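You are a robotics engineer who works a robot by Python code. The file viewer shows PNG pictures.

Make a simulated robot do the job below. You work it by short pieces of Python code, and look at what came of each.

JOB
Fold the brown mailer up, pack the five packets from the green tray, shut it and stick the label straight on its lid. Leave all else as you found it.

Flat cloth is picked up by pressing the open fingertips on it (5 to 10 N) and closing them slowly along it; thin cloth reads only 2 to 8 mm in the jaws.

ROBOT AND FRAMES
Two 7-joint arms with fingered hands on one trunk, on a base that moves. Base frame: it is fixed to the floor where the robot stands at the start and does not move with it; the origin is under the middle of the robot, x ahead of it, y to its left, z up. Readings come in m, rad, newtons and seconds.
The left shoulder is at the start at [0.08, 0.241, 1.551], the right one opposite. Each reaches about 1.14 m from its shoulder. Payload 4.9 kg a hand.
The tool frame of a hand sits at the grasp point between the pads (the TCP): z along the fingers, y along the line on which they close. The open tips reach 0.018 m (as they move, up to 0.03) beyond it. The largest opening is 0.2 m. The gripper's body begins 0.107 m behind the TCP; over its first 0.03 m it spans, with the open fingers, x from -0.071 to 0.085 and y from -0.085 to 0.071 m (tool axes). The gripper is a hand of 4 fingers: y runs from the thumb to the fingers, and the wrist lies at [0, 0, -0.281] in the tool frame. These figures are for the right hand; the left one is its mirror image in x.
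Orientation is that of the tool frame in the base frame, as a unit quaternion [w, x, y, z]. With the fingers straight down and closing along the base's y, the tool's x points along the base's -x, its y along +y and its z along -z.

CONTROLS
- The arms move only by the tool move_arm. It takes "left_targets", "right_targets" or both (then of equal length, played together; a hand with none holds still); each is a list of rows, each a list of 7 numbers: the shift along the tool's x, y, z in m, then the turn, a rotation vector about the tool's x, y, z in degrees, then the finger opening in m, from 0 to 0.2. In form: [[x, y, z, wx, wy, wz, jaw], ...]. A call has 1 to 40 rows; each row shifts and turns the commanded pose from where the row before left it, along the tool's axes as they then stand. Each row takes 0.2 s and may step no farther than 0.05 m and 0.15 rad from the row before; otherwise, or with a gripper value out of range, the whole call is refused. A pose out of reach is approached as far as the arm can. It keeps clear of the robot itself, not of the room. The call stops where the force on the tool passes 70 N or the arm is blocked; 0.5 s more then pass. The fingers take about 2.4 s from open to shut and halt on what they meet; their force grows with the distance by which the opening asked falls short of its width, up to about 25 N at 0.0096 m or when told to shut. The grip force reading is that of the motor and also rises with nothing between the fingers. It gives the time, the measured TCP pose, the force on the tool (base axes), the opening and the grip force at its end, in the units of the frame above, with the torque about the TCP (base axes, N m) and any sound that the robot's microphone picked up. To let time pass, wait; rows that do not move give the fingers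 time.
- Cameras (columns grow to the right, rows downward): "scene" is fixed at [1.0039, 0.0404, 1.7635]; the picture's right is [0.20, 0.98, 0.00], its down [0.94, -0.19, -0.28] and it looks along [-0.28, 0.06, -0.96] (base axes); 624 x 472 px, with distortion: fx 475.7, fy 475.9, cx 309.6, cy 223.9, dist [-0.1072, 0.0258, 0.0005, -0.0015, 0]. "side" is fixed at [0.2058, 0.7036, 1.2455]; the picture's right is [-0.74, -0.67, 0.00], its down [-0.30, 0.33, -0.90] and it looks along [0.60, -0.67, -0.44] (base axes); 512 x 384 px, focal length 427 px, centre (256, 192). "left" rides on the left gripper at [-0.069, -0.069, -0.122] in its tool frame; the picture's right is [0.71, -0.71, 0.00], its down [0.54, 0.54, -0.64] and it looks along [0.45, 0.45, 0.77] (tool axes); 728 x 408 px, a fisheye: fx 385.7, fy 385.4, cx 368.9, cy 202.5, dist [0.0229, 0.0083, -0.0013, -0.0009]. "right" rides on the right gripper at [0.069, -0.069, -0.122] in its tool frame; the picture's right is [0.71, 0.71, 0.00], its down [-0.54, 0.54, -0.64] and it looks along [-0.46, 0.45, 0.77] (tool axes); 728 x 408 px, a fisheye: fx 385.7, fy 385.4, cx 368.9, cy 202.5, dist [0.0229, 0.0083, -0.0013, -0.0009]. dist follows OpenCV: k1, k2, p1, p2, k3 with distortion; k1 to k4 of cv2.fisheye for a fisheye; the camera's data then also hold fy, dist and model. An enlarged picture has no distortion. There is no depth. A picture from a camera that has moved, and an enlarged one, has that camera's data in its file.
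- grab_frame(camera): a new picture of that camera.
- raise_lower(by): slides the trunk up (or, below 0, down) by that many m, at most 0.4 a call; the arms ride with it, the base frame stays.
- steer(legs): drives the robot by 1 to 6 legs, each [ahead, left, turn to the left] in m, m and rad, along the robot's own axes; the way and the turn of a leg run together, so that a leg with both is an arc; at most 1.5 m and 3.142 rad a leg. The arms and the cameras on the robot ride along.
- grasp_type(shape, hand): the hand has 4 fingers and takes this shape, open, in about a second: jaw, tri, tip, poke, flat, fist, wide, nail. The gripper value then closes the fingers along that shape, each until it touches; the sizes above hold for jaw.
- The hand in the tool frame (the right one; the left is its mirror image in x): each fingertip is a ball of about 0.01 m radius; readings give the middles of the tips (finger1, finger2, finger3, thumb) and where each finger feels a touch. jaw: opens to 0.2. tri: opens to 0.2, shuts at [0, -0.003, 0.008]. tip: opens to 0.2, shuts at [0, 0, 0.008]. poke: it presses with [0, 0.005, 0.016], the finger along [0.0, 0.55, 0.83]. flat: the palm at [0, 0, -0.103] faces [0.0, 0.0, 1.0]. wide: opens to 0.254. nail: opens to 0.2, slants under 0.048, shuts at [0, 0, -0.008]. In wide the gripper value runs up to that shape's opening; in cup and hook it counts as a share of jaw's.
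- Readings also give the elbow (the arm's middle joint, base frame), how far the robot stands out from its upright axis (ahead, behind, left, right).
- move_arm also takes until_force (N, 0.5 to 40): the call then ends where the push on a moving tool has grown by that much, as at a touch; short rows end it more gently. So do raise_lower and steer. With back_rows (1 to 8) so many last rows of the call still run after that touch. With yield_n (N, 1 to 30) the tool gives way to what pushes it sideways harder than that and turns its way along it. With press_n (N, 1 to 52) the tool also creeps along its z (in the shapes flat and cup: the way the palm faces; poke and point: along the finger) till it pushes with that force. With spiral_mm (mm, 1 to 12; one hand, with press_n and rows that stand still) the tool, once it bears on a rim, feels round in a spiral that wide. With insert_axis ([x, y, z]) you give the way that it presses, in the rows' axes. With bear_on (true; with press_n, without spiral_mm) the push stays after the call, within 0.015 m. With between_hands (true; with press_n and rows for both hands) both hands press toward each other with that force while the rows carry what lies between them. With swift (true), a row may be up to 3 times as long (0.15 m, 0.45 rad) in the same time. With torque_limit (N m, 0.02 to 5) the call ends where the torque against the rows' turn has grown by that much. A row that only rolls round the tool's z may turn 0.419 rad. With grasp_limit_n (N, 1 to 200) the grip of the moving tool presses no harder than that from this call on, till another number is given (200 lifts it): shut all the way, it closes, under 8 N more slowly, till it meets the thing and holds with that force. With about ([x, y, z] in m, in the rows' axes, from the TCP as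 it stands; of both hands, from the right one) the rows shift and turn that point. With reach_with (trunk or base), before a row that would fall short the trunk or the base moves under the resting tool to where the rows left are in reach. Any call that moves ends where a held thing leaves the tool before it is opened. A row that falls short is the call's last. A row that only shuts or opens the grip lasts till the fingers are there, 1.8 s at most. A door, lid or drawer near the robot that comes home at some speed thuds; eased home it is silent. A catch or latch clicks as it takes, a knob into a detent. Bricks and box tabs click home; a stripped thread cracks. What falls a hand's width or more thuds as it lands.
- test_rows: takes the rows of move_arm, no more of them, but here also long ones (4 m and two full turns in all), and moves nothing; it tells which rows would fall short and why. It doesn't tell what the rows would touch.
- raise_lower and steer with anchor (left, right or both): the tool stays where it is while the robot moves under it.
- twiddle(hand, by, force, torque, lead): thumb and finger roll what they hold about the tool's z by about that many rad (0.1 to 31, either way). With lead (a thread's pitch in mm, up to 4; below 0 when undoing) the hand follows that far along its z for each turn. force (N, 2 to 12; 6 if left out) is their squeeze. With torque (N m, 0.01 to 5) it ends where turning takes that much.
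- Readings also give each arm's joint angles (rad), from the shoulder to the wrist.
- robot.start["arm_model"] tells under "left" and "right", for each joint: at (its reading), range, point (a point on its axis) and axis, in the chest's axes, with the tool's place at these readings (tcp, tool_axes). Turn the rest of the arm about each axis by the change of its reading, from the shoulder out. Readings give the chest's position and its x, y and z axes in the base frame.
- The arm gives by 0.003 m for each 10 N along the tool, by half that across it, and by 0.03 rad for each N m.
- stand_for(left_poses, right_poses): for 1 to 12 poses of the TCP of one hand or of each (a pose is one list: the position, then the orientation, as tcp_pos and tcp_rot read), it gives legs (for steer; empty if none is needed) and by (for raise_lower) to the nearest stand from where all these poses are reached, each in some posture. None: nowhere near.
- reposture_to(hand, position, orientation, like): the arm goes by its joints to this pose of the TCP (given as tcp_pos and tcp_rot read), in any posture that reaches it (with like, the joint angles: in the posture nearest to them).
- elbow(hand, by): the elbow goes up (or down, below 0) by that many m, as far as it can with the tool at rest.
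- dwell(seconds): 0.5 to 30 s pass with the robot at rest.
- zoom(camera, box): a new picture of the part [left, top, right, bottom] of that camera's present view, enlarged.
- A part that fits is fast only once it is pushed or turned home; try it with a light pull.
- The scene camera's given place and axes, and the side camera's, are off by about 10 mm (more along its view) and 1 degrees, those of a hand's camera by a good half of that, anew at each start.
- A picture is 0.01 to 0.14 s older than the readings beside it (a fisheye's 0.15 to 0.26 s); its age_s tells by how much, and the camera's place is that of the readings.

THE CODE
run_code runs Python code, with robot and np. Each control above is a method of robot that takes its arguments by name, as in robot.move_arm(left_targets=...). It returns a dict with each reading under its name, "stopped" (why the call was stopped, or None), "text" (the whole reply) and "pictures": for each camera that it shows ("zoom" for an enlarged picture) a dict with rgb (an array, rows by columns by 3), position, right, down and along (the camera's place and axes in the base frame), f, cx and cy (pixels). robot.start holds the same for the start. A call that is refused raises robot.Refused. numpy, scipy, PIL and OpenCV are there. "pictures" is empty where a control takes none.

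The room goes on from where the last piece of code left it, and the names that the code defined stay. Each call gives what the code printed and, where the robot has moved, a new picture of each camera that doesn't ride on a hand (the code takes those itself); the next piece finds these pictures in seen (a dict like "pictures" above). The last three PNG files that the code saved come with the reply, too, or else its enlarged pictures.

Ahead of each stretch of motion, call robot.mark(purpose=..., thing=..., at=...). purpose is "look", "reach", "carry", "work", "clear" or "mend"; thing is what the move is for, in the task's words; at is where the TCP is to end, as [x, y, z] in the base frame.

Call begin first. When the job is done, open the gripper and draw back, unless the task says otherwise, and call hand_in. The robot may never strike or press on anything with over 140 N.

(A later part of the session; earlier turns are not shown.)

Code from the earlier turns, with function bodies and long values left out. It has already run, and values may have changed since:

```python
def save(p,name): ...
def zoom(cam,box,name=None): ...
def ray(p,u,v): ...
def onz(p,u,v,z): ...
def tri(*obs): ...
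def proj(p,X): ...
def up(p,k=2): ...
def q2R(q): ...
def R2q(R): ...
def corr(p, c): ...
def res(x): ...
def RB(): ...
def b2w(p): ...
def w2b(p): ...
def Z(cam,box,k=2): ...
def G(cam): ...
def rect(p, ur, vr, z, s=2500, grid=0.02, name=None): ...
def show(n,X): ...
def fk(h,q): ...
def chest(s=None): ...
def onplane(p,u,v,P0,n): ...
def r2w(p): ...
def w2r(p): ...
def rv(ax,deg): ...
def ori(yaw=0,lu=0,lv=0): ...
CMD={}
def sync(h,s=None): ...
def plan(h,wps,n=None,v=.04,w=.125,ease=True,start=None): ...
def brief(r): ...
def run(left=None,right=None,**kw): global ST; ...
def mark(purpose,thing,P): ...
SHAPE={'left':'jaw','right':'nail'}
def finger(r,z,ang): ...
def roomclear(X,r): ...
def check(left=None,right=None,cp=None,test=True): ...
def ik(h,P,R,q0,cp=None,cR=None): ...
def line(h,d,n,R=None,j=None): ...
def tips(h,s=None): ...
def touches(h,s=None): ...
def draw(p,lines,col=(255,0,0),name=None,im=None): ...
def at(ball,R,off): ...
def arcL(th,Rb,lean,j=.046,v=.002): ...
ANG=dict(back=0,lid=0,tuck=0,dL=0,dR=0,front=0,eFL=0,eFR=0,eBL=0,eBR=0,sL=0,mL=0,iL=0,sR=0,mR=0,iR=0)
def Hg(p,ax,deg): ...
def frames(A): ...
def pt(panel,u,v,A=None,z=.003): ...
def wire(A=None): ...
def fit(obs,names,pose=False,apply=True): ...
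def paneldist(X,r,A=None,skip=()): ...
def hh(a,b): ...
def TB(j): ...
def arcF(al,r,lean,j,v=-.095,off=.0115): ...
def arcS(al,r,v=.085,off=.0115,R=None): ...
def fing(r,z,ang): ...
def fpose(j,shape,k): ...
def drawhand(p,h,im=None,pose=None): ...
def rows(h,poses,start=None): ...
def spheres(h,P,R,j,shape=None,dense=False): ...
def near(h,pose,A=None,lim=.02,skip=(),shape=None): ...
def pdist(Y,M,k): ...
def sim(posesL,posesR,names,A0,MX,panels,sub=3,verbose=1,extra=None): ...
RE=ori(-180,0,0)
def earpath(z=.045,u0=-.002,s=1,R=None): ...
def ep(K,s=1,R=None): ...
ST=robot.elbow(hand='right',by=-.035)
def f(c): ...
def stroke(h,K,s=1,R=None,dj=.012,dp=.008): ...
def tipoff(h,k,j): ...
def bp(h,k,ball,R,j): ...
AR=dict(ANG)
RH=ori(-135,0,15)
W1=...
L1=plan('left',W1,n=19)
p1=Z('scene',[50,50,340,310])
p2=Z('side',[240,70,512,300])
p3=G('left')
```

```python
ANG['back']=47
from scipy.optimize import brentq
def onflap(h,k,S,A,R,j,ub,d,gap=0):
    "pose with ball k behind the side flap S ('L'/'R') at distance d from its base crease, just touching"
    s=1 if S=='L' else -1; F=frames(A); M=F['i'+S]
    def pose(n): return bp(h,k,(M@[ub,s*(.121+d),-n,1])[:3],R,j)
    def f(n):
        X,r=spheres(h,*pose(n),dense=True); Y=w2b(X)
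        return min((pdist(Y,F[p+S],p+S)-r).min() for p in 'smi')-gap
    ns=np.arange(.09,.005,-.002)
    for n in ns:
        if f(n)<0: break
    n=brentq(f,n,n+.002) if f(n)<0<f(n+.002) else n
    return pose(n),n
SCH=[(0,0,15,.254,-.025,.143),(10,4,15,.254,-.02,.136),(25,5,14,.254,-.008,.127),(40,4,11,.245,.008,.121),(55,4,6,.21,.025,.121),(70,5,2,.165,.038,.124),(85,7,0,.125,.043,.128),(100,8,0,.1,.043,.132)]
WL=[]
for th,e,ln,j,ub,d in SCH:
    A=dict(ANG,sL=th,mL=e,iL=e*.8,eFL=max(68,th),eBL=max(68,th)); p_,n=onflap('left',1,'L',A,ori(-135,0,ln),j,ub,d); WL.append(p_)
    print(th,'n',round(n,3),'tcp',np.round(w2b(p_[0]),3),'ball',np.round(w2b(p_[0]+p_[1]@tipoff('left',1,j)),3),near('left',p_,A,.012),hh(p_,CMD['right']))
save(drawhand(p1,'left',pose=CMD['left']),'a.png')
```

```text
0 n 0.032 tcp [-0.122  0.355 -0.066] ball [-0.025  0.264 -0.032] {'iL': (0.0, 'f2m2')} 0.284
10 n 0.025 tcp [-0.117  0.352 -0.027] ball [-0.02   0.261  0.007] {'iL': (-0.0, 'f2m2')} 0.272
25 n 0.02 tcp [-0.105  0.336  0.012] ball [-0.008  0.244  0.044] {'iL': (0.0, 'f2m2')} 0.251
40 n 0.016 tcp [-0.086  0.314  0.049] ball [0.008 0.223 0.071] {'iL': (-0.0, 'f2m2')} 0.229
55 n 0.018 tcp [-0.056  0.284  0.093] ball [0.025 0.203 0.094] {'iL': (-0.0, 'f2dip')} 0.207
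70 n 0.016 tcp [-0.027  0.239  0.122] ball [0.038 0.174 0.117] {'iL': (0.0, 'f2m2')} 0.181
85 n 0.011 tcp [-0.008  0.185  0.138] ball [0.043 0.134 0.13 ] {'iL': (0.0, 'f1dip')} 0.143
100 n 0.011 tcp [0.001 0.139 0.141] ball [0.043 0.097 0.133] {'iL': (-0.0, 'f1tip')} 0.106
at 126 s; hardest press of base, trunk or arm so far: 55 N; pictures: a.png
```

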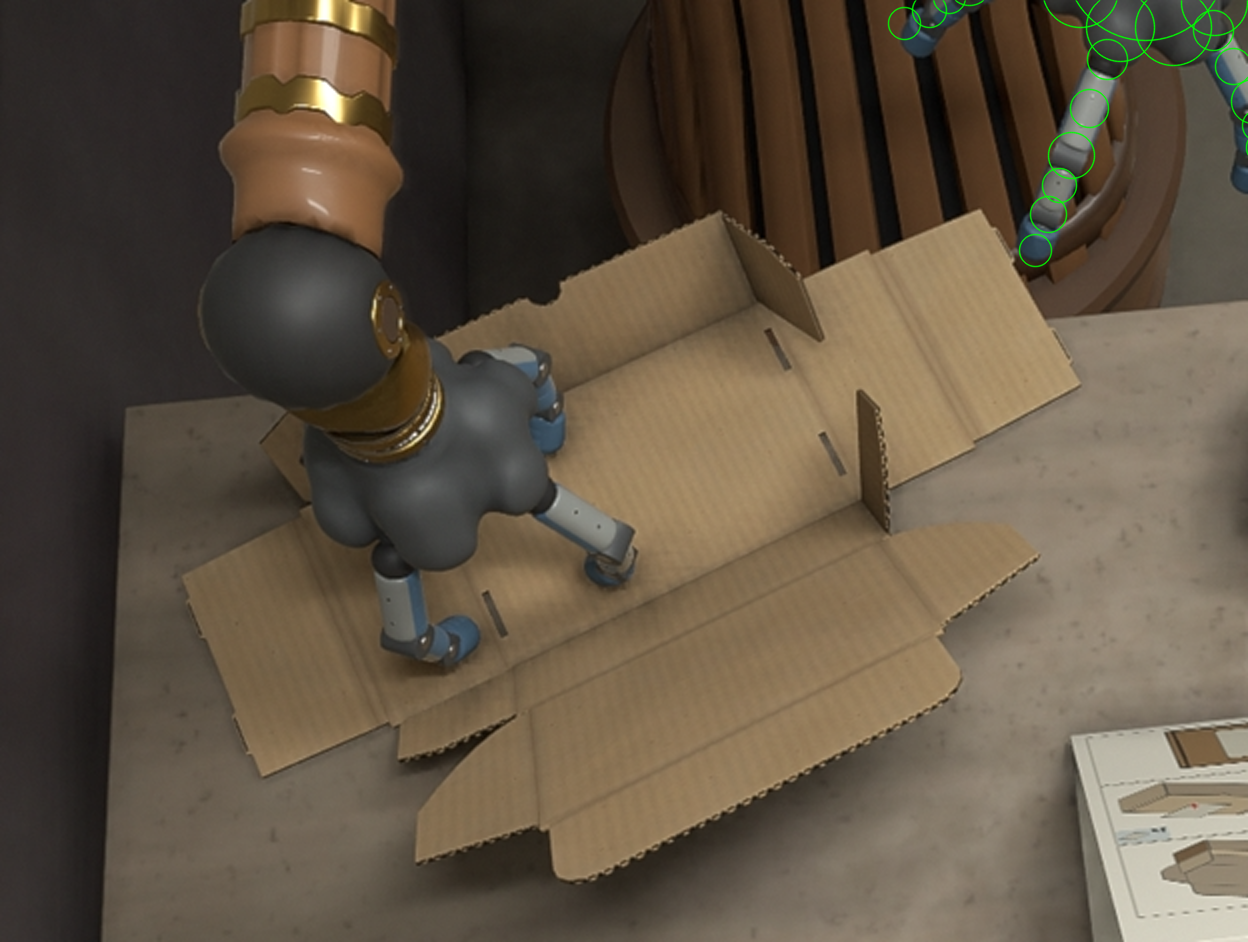

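```python
La=plan('left',[bp('left',1,[-.028,.283,-.022],RH,.254),WL[0]],n=4,ease=False)
Lb=plan('left',WL[1:4],n=9,start=WL[0],ease=False)
print([near('left',p_,ANG,.05).get('iL') for p_ in La])
check(La+Lb)
mark('work','left side wall of the mailer',Lb[-1][0])
run(La+Lb)
p1=Z('scene',[50,50,340,310]); p2=Z('side',[240,70,512,300])
ANG.update(sL=40,mL=4,iL=3)
draw(p1,wire(),name='a.png'); draw(p2,wire(),name='b.png');
```

```text
[(0.009, 'f2tip'), (0.009, 'f2d1'), (0.005, 'f2dip'), (0.0, 'f2m2')]
rows 13 {('right', 'table'): (-0.003, 0), 'hands': (0.229, 12)}
  q end {'left': array([-0.39, -0.27, -0.04,  1.74,  0.14, -1.35, -0.11]), 'right': array([ 0.15,  0.15,  0.  ,  1.23, -0.  , -1.38, -1.21])}
  test: every row is in reach
left fingertips at the last pose, as now bent (base frame): [[0.351, 0.046, 0.856], [0.538, 0.098, 0.855], [0.487, 0.28, 0.818], [0.301, 0.229, 0.821]]
t 128.8 stopped None
left box [-0.0864  0.3156  0.0496] err [-0.0011  0.0014  0.0011] 0.2deg F [-0.2  1.7 -1.2] w 0.2384 gf 0.0 elbow(room) [-0.68  0.38  0.41]
right box [ 0.0028 -0.0872  0.0228] err [0.0025 0.0015 0.0068] 0.2deg F [-1.1 -1.9 17.3] w 0.1097 gf 0.1 elbow(room) [-0.44 -0.05  0.41]
  > left_touch: [-, [-0.0069, 0.1233, -0.0444], -, -]
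  > right_touch: [[0.0655, -0.0007, 0.0191], -, [-0.0651, -0.0012, 0.018], -]
  > left joints allow a turn about the tool's z of: [2.967, -0.698]
  > hardest press of base, trunk or arm so far: 55 N
  > stops so far: 1
at 129 s; hardest press of base, trunk or arm so far: 55 N; pictures: scene, side, a.png, b.png
```

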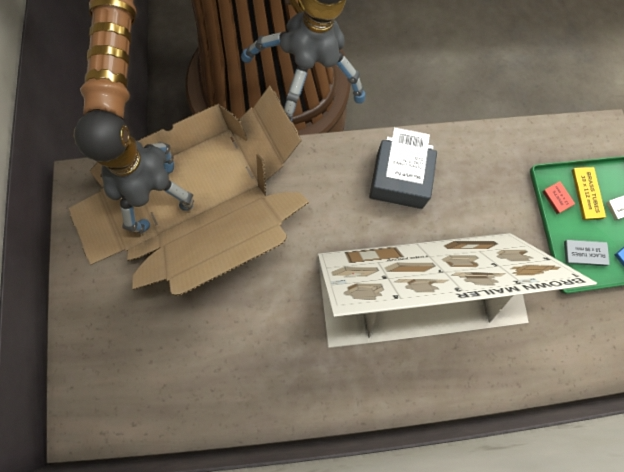

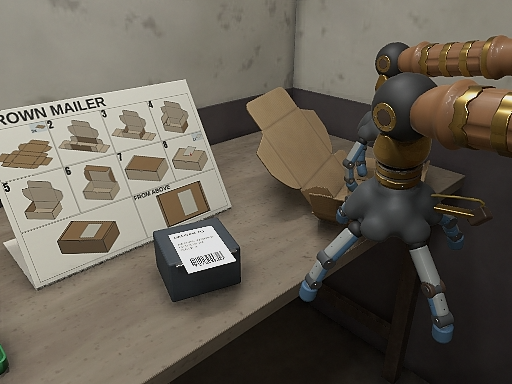

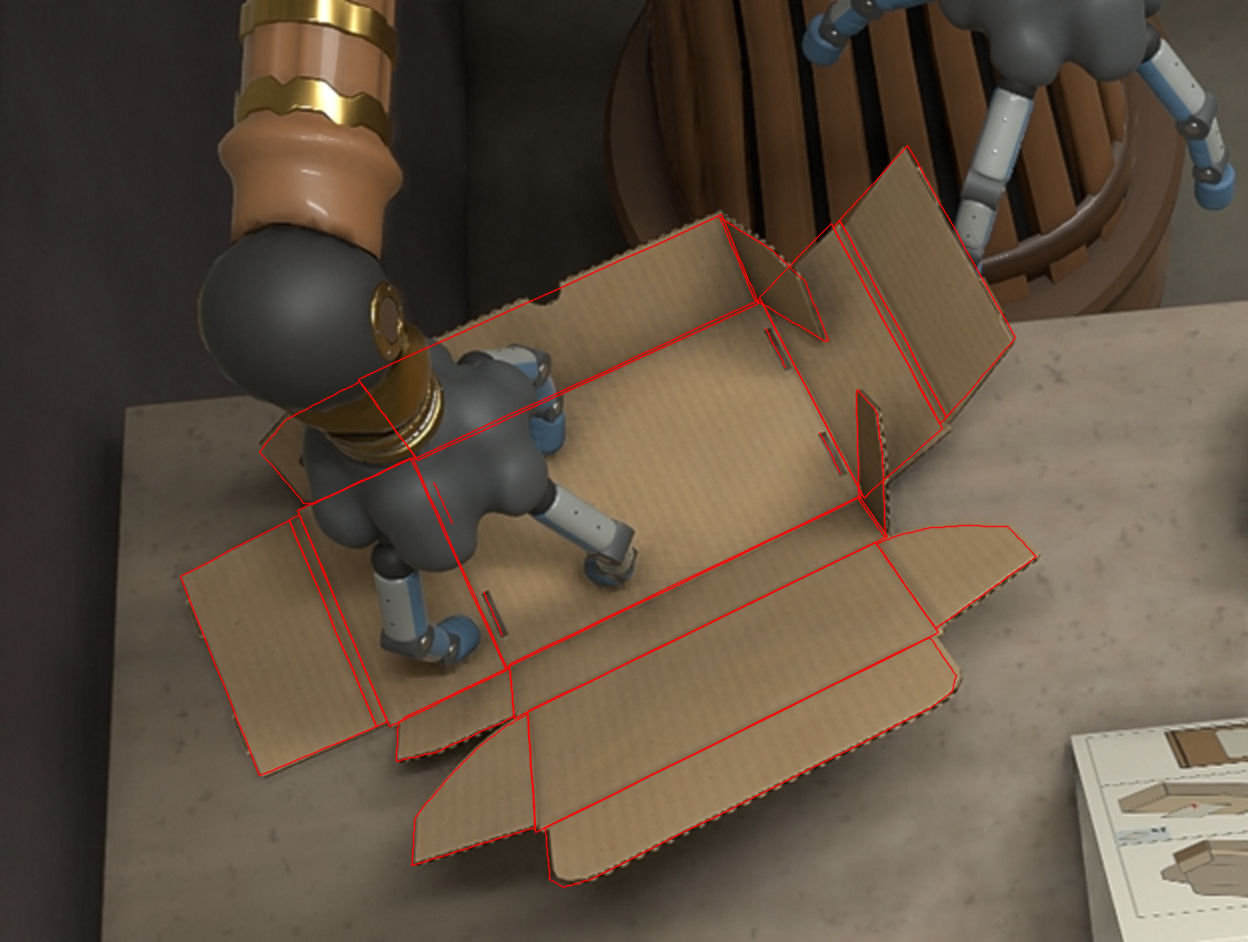

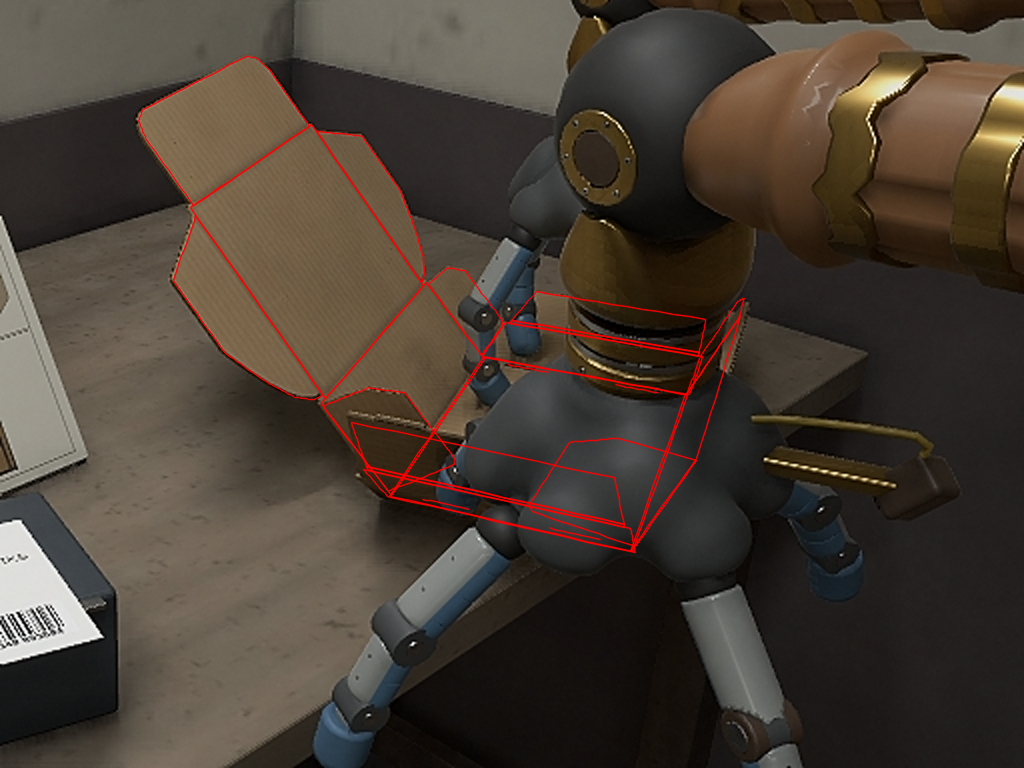

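```python
Lc=plan('left',WL[4:],n=15,ease=False)
check(Lc,test=False)
mark('work','left side wall of the mailer',Lc[-1][0])
run(Lc)
print(tips('left'))
p1=Z('scene',[50,50,340,310]); p2=Z('side',[240,70,512,300]); p3=G('left')
ANG.update(sL=100,mL=8,iL=6,eFL=100,eBL=100)
draw(p1,wire(),name='a.png'); draw(p2,wire(),name='b.png'); draw(up(p3),wire(),name='c.png');
```

```text
rows 15 {('right', 'table'): (-0.003, 0), 'hands': (0.097, 14)}
  q end {'left': array([-0.65,  0.22, -0.01,  1.44,  0.  , -1.67,  0.15]), 'right': array([ 0.15,  0.15,  0.  ,  1.24, -0.  , -1.38, -1.21])}
t 132.6 stopped None
left box [-0.0002  0.1384  0.1407] err [-0.0006 -0.0009 -0.0001] 0.5deg F [-0.1  0.5  1.1] w 0.1019 gf 12.5 elbow(room) [-0.45  0.38  0.42]
right box [ 0.0029 -0.0873  0.0229] err [0.0026 0.0014 0.0069] 0.3deg F [-1.2 -1.  18.4] w 0.1096 gf 0.0 elbow(room) [-0.44 -0.05  0.41]
  > left_touch: [[-0.0835, 0.0062, -0.006], [-0.006, 0.0834, -0.0068], -, -]
  > right_touch: [[0.066, -0.0011, 0.0193], -, [-0.0651, -0.0015, 0.0198], -]
  > left joints allow a turn about the tool's z of: [4.189, -2.793]
  > hardest press of base, trunk or arm so far: 55 N
  > stops so far: 1
[[-0.0436  0.096   0.1331]
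 [ 0.0424  0.0972  0.1327]
 [ 0.043   0.1811  0.1333]
 [-0.0426  0.1812  0.1328]]
at 133 s; hardest press of base, trunk or arm so far: 55 N; pictures: scene, side, a.png, b.png, c.png
```

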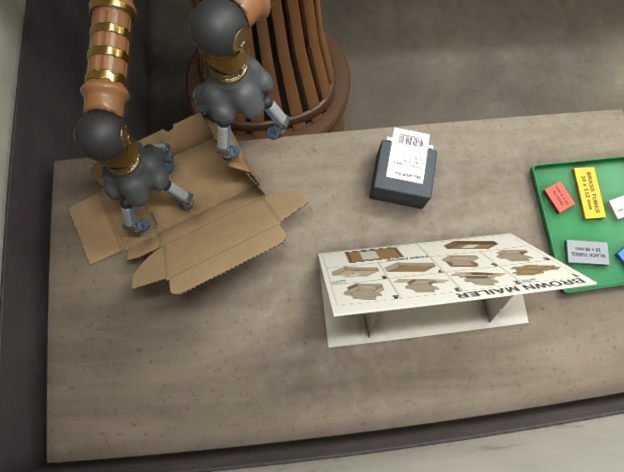

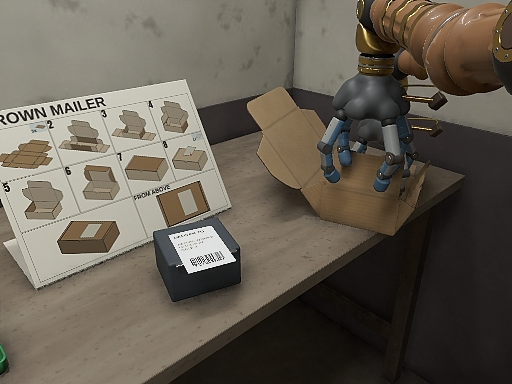

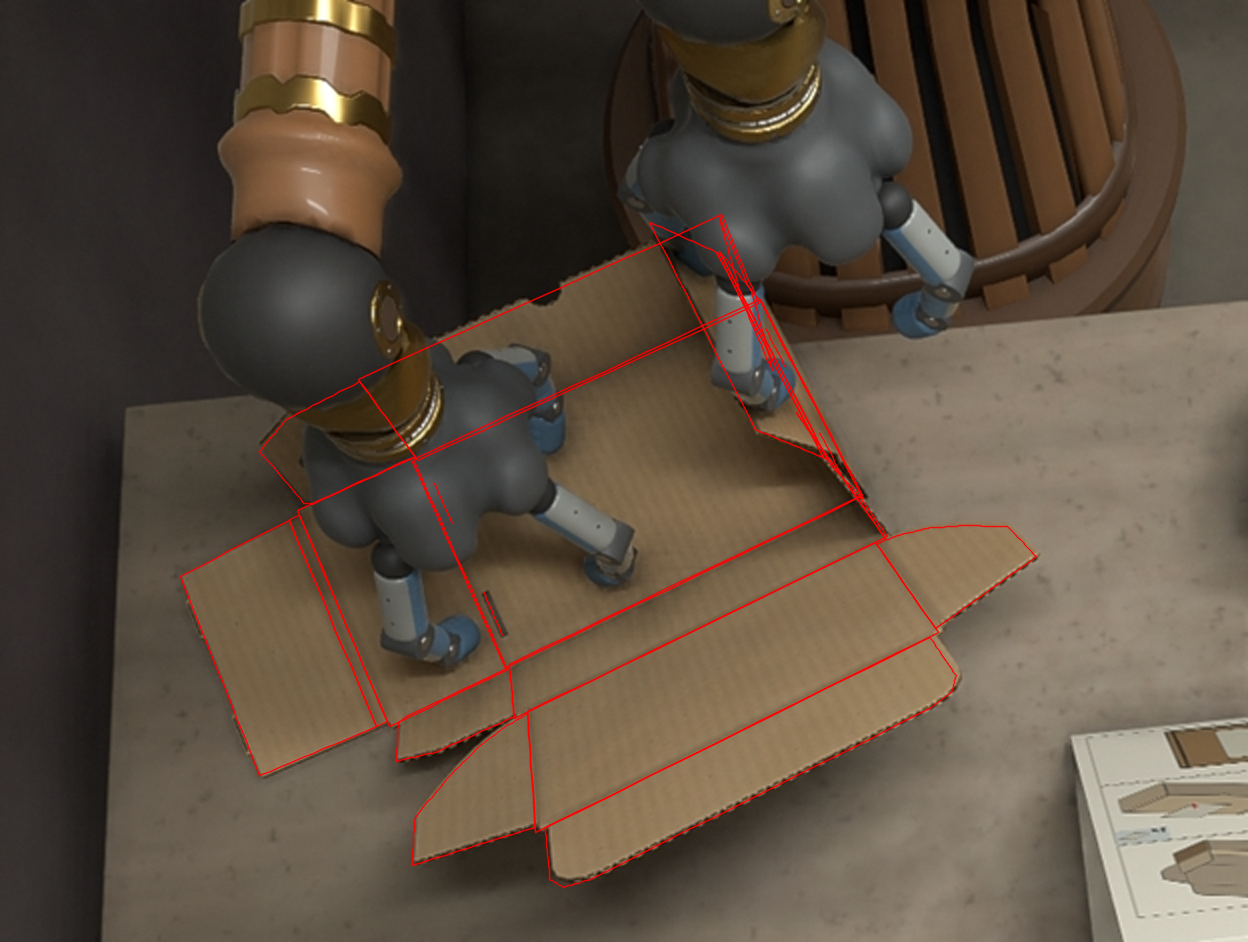

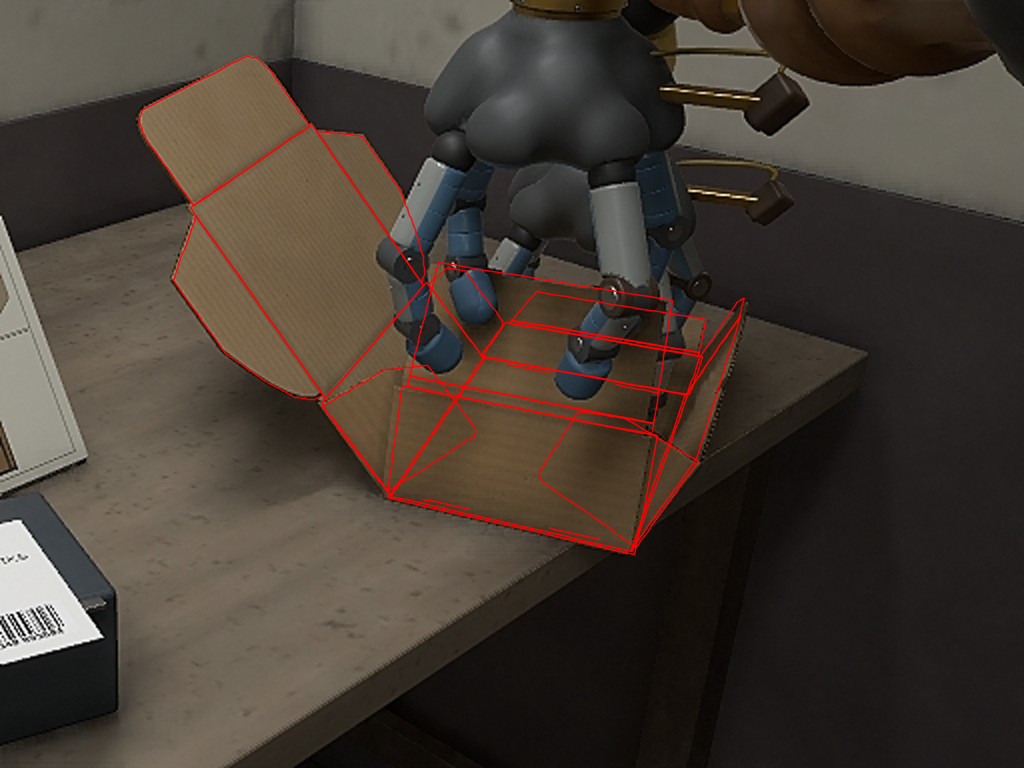

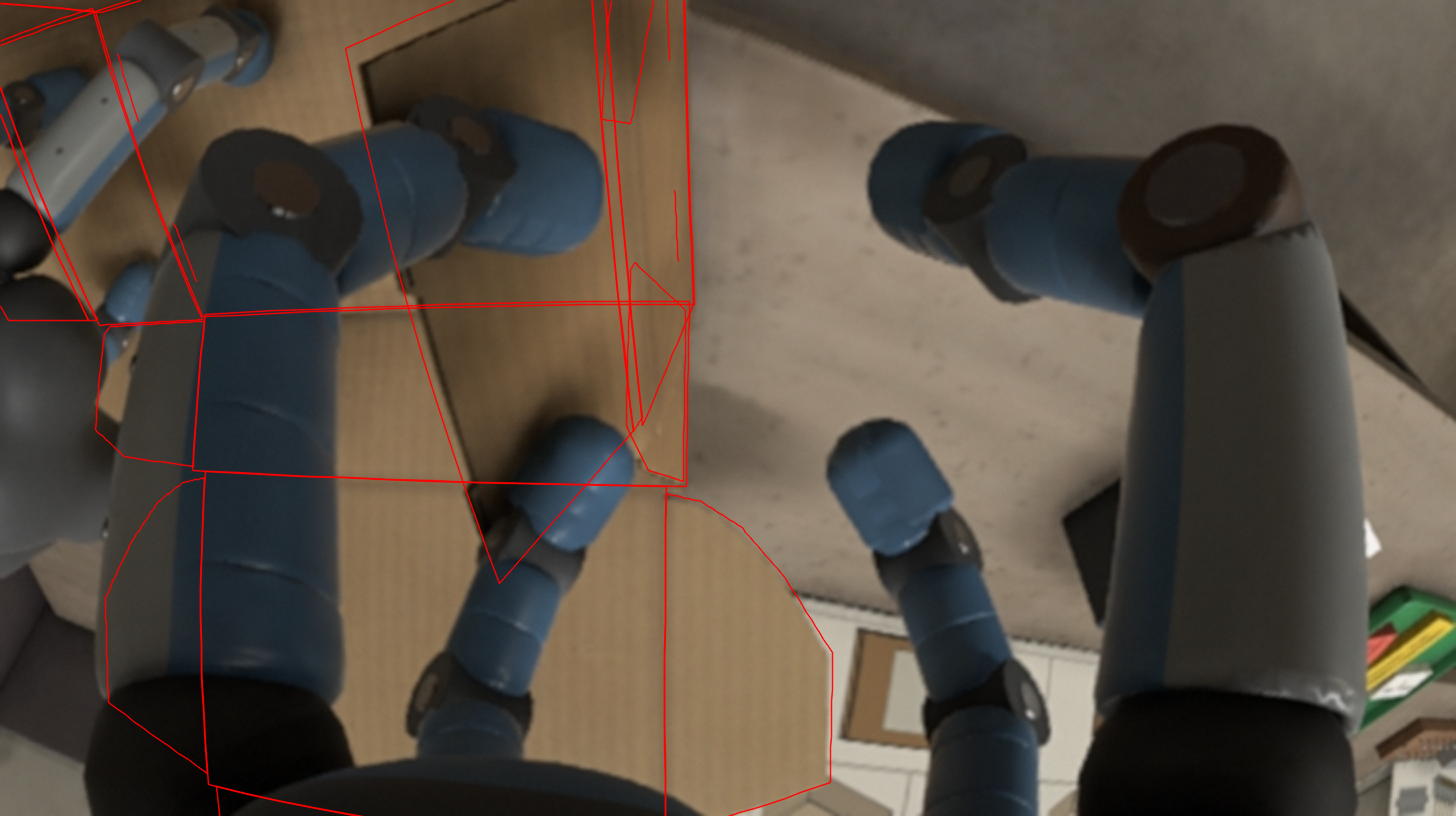

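```python
p2=Z('side',[330,100,480,250]); p3=up(G('left'))
save(drawhand(p2,'left',pose=CMD['left']),'a.png'); save(drawhand(p3,'left',pose=CMD['left']),'b.png')
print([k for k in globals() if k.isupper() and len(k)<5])
for nm in ('K','KR','WR','RW'):
    if nm in globals(): print(nm,globals()[nm] if nm=='K' else type(globals()[nm]))
```

```text
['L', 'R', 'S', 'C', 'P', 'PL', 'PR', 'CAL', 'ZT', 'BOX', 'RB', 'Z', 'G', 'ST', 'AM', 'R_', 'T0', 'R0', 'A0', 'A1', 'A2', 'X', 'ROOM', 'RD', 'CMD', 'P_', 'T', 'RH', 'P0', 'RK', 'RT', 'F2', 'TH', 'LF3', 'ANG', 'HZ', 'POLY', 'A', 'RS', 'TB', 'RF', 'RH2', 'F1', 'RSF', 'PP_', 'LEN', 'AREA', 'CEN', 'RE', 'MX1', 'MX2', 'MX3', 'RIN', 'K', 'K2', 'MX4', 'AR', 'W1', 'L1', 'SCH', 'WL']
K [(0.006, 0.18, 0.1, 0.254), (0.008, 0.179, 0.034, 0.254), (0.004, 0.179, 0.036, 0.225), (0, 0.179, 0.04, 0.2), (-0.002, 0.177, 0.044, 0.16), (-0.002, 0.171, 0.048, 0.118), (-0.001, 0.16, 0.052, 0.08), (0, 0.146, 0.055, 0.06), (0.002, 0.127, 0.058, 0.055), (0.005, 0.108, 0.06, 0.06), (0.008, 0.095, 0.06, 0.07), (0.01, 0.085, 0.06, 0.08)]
at 133 s; hardest press of base, trunk or arm so far: 55 N; pictures: a.png, b.png
```

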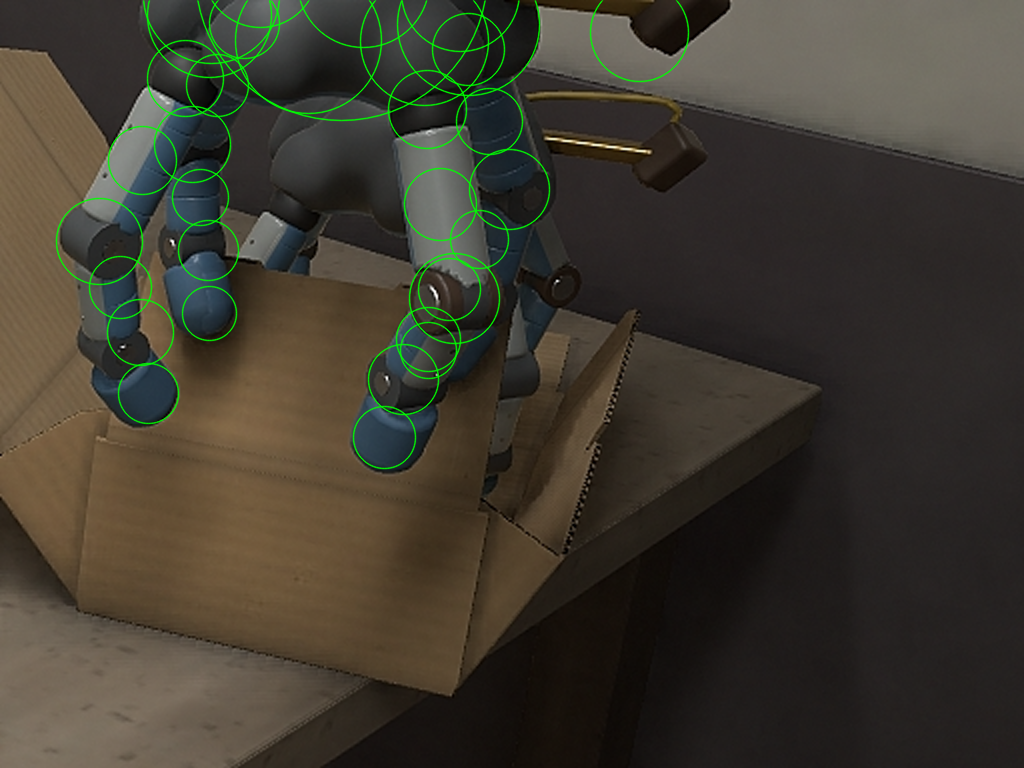

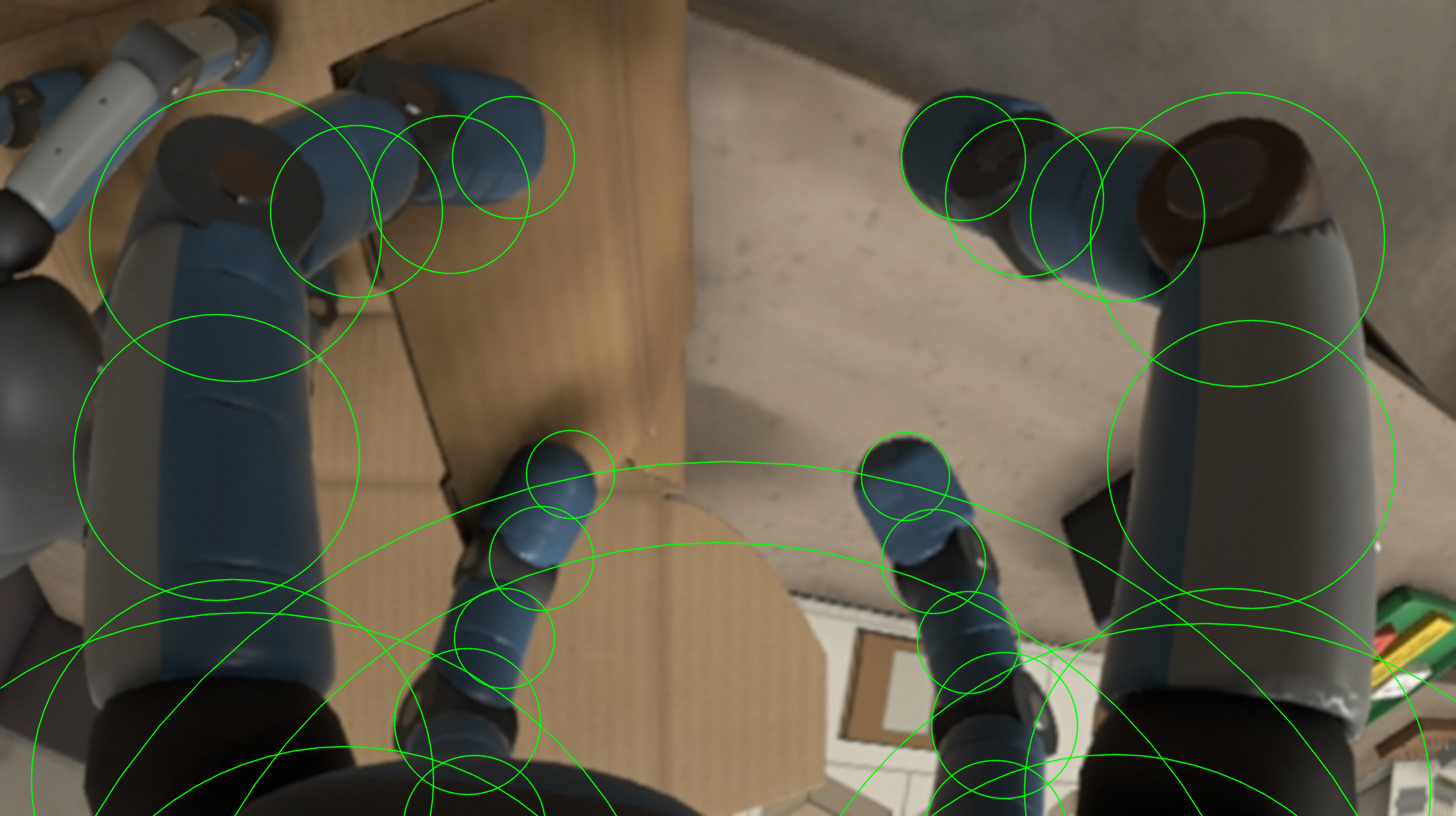

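```python
def rp(u,v,z,lv,j,yaw=0,lu=0): return (b2w([u,v,z]),ori(yaw,lu,lv),j)
A=dict(ANG,sL=62,mL=1,iL=1,eFL=78,eBL=70)
pE,n=onflap('left',1,'L',A,ori(-135,0,0),.105,.045,.128); print(np.round(w2b(pE[0]),3),near('left',pE,A,.012))
A2=dict(ANG,sL=82,mL=4,iL=3); pE1,n=onflap('left',1,'L',A2,ori(-135,0,0),.105,.045,.13); print(np.round(w2b(pE1[0]),3))
WR1=[rp(0,-.088,.05,0,.11,-45),rp(0,-.11,.115,0,.15,-35),rp(.0,-.155,.135,-3,.215,-12),rp(.004,-.172,.10,-5,.254),rp(.006,-.168,.055,-7,.254),rp(.006,-.152,.04,-9,.254)]
R1=plan('right',WR1,n=20)
for i,p_ in enumerate(R1): print(i,np.round(w2b(p_[0]),3),round(p_[2],3),near('right',p_,A,.015,skip=('base',)))
check(None,R1)
WR2=[rp(.004,-.148,.045,-13,.225),rp(.002,-.146,.05,-18,.2),rp(0,-.146,.058,-23,.18),rp(0,-.146,.064,-28,.16)]
R2=plan('right',WR2,n=10,start=R1[-1],ease=False)
o,_=sim([pE],R2,['front','back','eFR','eBR','dR','lid'],A,dict(front=134,back=134),['front','back','eFR','eBR','dR','lid','sR','iR','base'])
```

```text
[0.001 0.258 0.107] {'iL': (0.0, 'f1mid')}
[0.001 0.194 0.138]
0 [-0.    -0.088  0.027] 0.11 {'sR': (0.005, 'f3tip')}
1 [-0.    -0.088  0.039] 0.11 {}
2 [-0.    -0.088  0.052] 0.111 {}
3 [ 0.    -0.09   0.069] 0.12 {}
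4 [ 0.    -0.096  0.089] 0.13 {}
5 [ 0.    -0.104  0.107] 0.141 {}
6 [-0.    -0.112  0.117] 0.154 {}
7 [-0.    -0.121  0.123] 0.165 {}
8 [-0.    -0.13   0.128] 0.178 {}
9 [-0.001 -0.139  0.132] 0.191 {}
10 [-0.001 -0.148  0.134] 0.203 {}
11 [ 0.    -0.156  0.135] 0.216 {}
12 [ 0.001 -0.163  0.128] 0.23 {}
13 [ 0.003 -0.169  0.115] 0.242 {}
14 [ 0.004 -0.172  0.101] 0.253 {'dR': (0.013, 'f3tip')}
15 [ 0.005 -0.172  0.085] 0.254 {'dR': (0.006, 'f3tip')}
16 [ 0.005 -0.17   0.069] 0.254 {'dR': (0.005, 'f3tip')}
17 [ 0.006 -0.168  0.056] 0.254 {'dR': (0.009, 'f3d2'), 'eBR': (0.01, 'f3tip'), 'eFR': (0.011, 'f1dip')}
18 [ 0.006 -0.162  0.047] 0.254 {'dR': (0.008, 'f3d1'), 'eBR': (0.005, 'f3d2'), 'eFR': (0.004, 'f1dip')}
19 [ 0.006 -0.152  0.04 ] 0.254 {'dR': (0.004, 'f3d1'), 'eBR': (0.0, 'f3d1'), 'eFR': (0.002, 'f1dip')}
rows 20 {('right', 'table'): (0.008, 0), 'hands': (0.084, 5)}
  q end {'left': array([-0.66,  0.22, -0.  ,  1.45,  0.  , -1.67,  0.15]), 'right': array([ 0.32,  0.28,  0.  ,  1.12,  0.13, -1.48, -2.18])}
  test: every row is in reach
right fingertips at the last pose, as now bent (base frame): [[0.572, -0.278, 0.811], [0.617, -0.198, 0.821], [0.697, -0.242, 0.811], [0.651, -0.321, 0.801]]
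0 {'front': 72, 'back': 54, 'eFR': 1, 'eBR': 7, 'dR': 0, 'lid': -2} ['eFR:Rf1m2', 'eBR:Rf3dip']
1 {'front': 75, 'back': 65, 'eFR': 2, 'eBR': 3, 'dR': 0, 'lid': -2} ['eFR:Rf1m2', 'eBR:Rf3m2']
2 {'front': 76, 'back': 69, 'eFR': 3, 'eBR': 4, 'dR': 0, 'lid': -1} ['eFR:Rf1m2', 'eBR:Rf3m2', 'iR:Rthtip']
3 {'front': 77, 'back': 72, 'eFR': 3, 'eBR': 4, 'dR': 0, 'lid': -1} ['eFR:Rf1m2', 'eBR:Rf3m2', 'iR:Rthtip']
4 {'front': 78, 'back': 74, 'eFR': 3, 'eBR': 5, 'dR': 0, 'lid': -1} ['eFR:Rf1m2', 'eBR:Rf3m2', 'iR:Rthtip']
5 {'front': 78, 'back': 75, 'eFR': 3, 'eBR': 6, 'dR': -1, 'lid': -1} ['eFR:Rf1dip', 'eBR:Rf3dip', 'dR:Rf3pip', 'iR:Rthtip']
6 {'front': 80, 'back': 76, 'eFR': 4, 'eBR': 10, 'dR': -3, 'lid': -2} ['eFR:Rf1dip', 'eBR:Rf3dip', 'dR:Rf3pip', 'iR:Rthtip']
7 {'front': 82, 'back': 77, 'eFR': 4, 'eBR': 13, 'dR': -4, 'lid': -3} ['eFR:Rf1dip', 'eBR:Rf3dip', 'dR:Rf3pip', 'iR:Rthtip']
8 {'front': 83, 'back': 79, 'eFR': 5, 'eBR': 15, 'dR': -5, 'lid': -3} ['eFR:Rf1dip', 'eBR:Rf3d1', 'dR:Rf3pip', 'iR:Rthtip']
9 {'front': 86, 'back': 79, 'eFR': 6, 'eBR': 22, 'dR': -5, 'lid': -3} ['eFR:Rf1d1', 'eBR:Rf3tip', 'dR:Rf3pip']
at 133 s; hardest press of base, trunk or arm so far: 55 N; pictures: scene, side
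```

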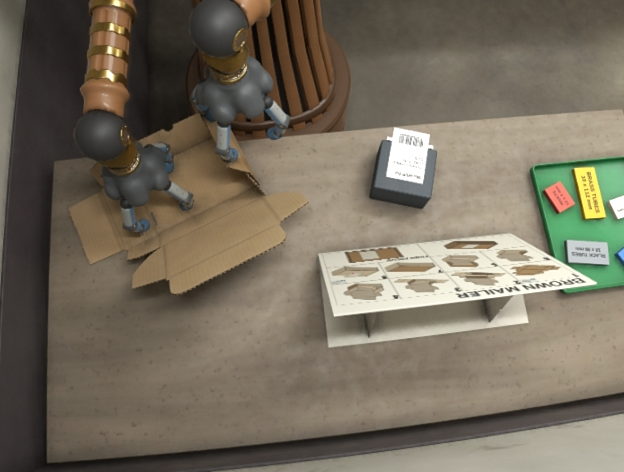

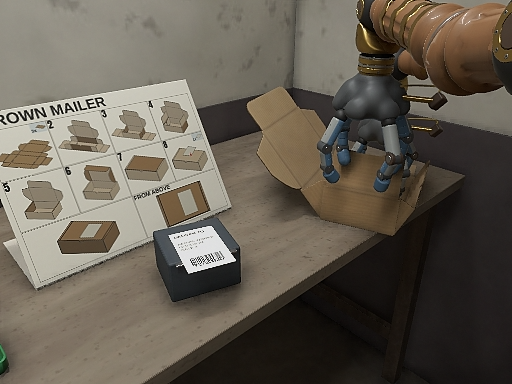

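```python
for dv,jf,ln in((-.005,.155,28),(-.008,.15,28),(-.006,.15,22)):
    def zt(lv,j): t=fing(*fpose(j,'wide',3))[3]; return .0135+t[0]*np.sin(np.radians(lv))+t[1]*np.cos(np.radians(lv))
    WR2=[rp(.004,-.15,.045,-12,.225),rp(.002,-.146+dv,zt(16,.2)+.003,-16,.2),rp(0,-.146+dv,zt(ln-4,.18)+.003,-ln+4,.18),rp(0,-.146+dv,zt(ln,jf),-ln,jf)]
    R2=plan('right',WR2,n=10,start=R1[-1],ease=False); print(dv,jf,ln,np.round(w2b(R2[-1][0]),3))
    o,_=sim([pE],R2,['front','back','eFR','eBR','dR','lid'],A,dict(front=134,back=134),['front','back','eFR','eBR','dR','lid','sR','iR','base'],verbose=3)
    X,r=spheres('right',*R2[-1]); print(roomclear(X,r)['wall'])
```

```text
-0.005 0.155 28 [-0.    -0.151  0.062]
0 {'front': 73, 'back': 54, 'eFR': 2, 'eBR': 7, 'dR': 0, 'lid': -2} ['eFR:Rf1m2', 'eBR:Rf3dip']
3 {'front': 76, 'back': 72, 'eFR': 3, 'eBR': 5, 'dR': 0, 'lid': -1} ['eFR:Rf1dip', 'eBR:Rf3dip']
6 {'front': 78, 'back': 76, 'eFR': 3, 'eBR': 6, 'dR': -1, 'lid': -1} ['eFR:Rf1d1', 'eBR:Rf3d1', 'dR:Rf3pip']
9 {'front': 87, 'back': 87, 'eFR': 7, 'eBR': 8, 'dR': 0, 'lid': 0} ['eFR:Rf1tip', 'eBR:Rf3tip', 'iR:Rthtip']
0.03383538193318779
-0.008 0.15 28 [ 0.    -0.154  0.06 ]
0 {'front': 73, 'back': 54, 'eFR': 2, 'eBR': 7, 'dR': 0, 'lid': -2} ['eFR:Rf1m2', 'eBR:Rf3dip']
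3 {'front': 76, 'back': 72, 'eFR': 3, 'eBR': 5, 'dR': 0, 'lid': -1} ['eFR:Rf1dip', 'eBR:Rf3dip']
6 {'front': 78, 'back': 76, 'eFR': 4, 'eBR': 6, 'dR': 0, 'lid': -1} ['eFR:Rf1d1', 'eBR:Rf3d1']
9 {'front': 88, 'back': 88, 'eFR': 9, 'eBR': 9, 'dR': 0, 'lid': 0} ['eFR:Rf1tip', 'eBR:Rf3tip', 'iR:Rthtip']
0.03104216755114224
-0.006 0.15 22 [-0.    -0.152  0.053]
0 {'front': 72, 'back': 54, 'eFR': 1, 'eBR': 7, 'dR': 0, 'lid': -2} ['eFR:Rf1m2', 'eBR:Rf3dip']
3 {'front': 75, 'back': 68, 'eFR': 2, 'eBR': 4, 'dR': 0, 'lid': -1} ['eFR:Rf1m2', 'eBR:Rf3dip']
6 {'front': 80, 'back': 77, 'eFR': 5, 'eBR': 11, 'dR': -2, 'lid': -2} ['eFR:Rf1dip', 'eBR:Rf3dip', 'dR:Rf3pip']
9 {'front': 87, 'back': 87, 'eFR': 9, 'eBR': 10, 'dR': 0, 'lid': 0} ['eFR:Rf1tip', 'eBR:Rf3tip', 'iR:Rthtip']
0.05395329682976492
at 133 s; hardest press of base, trunk or arm so far: 55 N; pictures: none, as the robot has not moved
```

```python
Le=plan('left',[pE1,pE],n=7)
WR1=[rp(0,-.088,.05,0,.11,-45),rp(0,-.108,.112,0,.19,-35),rp(.0,-.155,.132,-3,.254,-12),rp(.004,-.175,.108,-5,.254)]
R1=[tuple(CMD['right'])]*4+plan('right',WR1,n=13)
for i,p_ in enumerate(R1[4:]): print(i,np.round(w2b(p_[0]),3),round(p_[2],3),near('right',p_,A,.02,skip=('base',)))
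check(Le,R1,test=False)
mark('reach','front and back walls of the mailer',R1[-1][0])
run(Le,R1)
p1=Z('scene',[50,50,340,310]); p2=Z('side',[240,70,512,300]); p3=G('right')
ANG.update(A)
draw(p1,wire(),name='a.png'); draw(p2,wire(),name='b.png'); draw(up(p3),wire(),name='c.png');
```

```text
0 [-0.    -0.088  0.03 ] 0.11 {'sR': (0.008, 'f3tip')}
1 [-0.    -0.088  0.046] 0.11 {}
2 [ 0.    -0.09   0.067] 0.129 {}
3 [ 0.    -0.098  0.094] 0.159 {}
4 [-0.    -0.109  0.113] 0.191 {}
5 [-0.    -0.12   0.121] 0.206 {}
6 [-0.001 -0.132  0.127] 0.222 {}
7 [-0.001 -0.143  0.131] 0.237 {}
8 [-0.    -0.153  0.132] 0.251 {}
9 [ 0.001 -0.161  0.13 ] 0.254 {}
10 [ 0.002 -0.167  0.123] 0.254 {}
11 [ 0.003 -0.171  0.115] 0.254 {}
12 [ 0.004 -0.175  0.108] 0.254 {'dR': (0.017, 'f3tip')}
rows 17 {('right', 'table'): (-0.003, 0), 'hands': (0.102, 0)}
  q end {'left': array([-0.5 ,  0.01, -0.  ,  1.62,  0.  , -1.63, -0.01]), 'right': array([ 0.33,  0.24, -0.  ,  1.34,  0.07, -1.63, -2.17])}
t 137.3 stopped None
left box [0.0003 0.2556 0.1069] err [ 0.0001 -0.0024  0.0003] 0.5deg F [-0.2  0.4  0. ] w 0.104 gf 0.1 elbow(room) [-0.55  0.4   0.4 ]
right box [ 0.0054 -0.1754  0.1071] err [ 0.0015 -0.     -0.0009] 0.3deg F [-0.5 -0.7 -1. ] w 0.2394 gf 0.0 elbow(room) [-0.39 -0.06  0.43]
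  > left joints allow a turn about the tool's z of: [2.967, -2.967]
  > right joints allow a turn about the tool's z of: [6.109, -0.698]
  > hardest press of base, trunk or arm so far: 55 N
  > stops so far: 1
at 137 s; hardest press of base, trunk or arm so far: 55 N; pictures: scene, side, a.png, b.png, c.png
```

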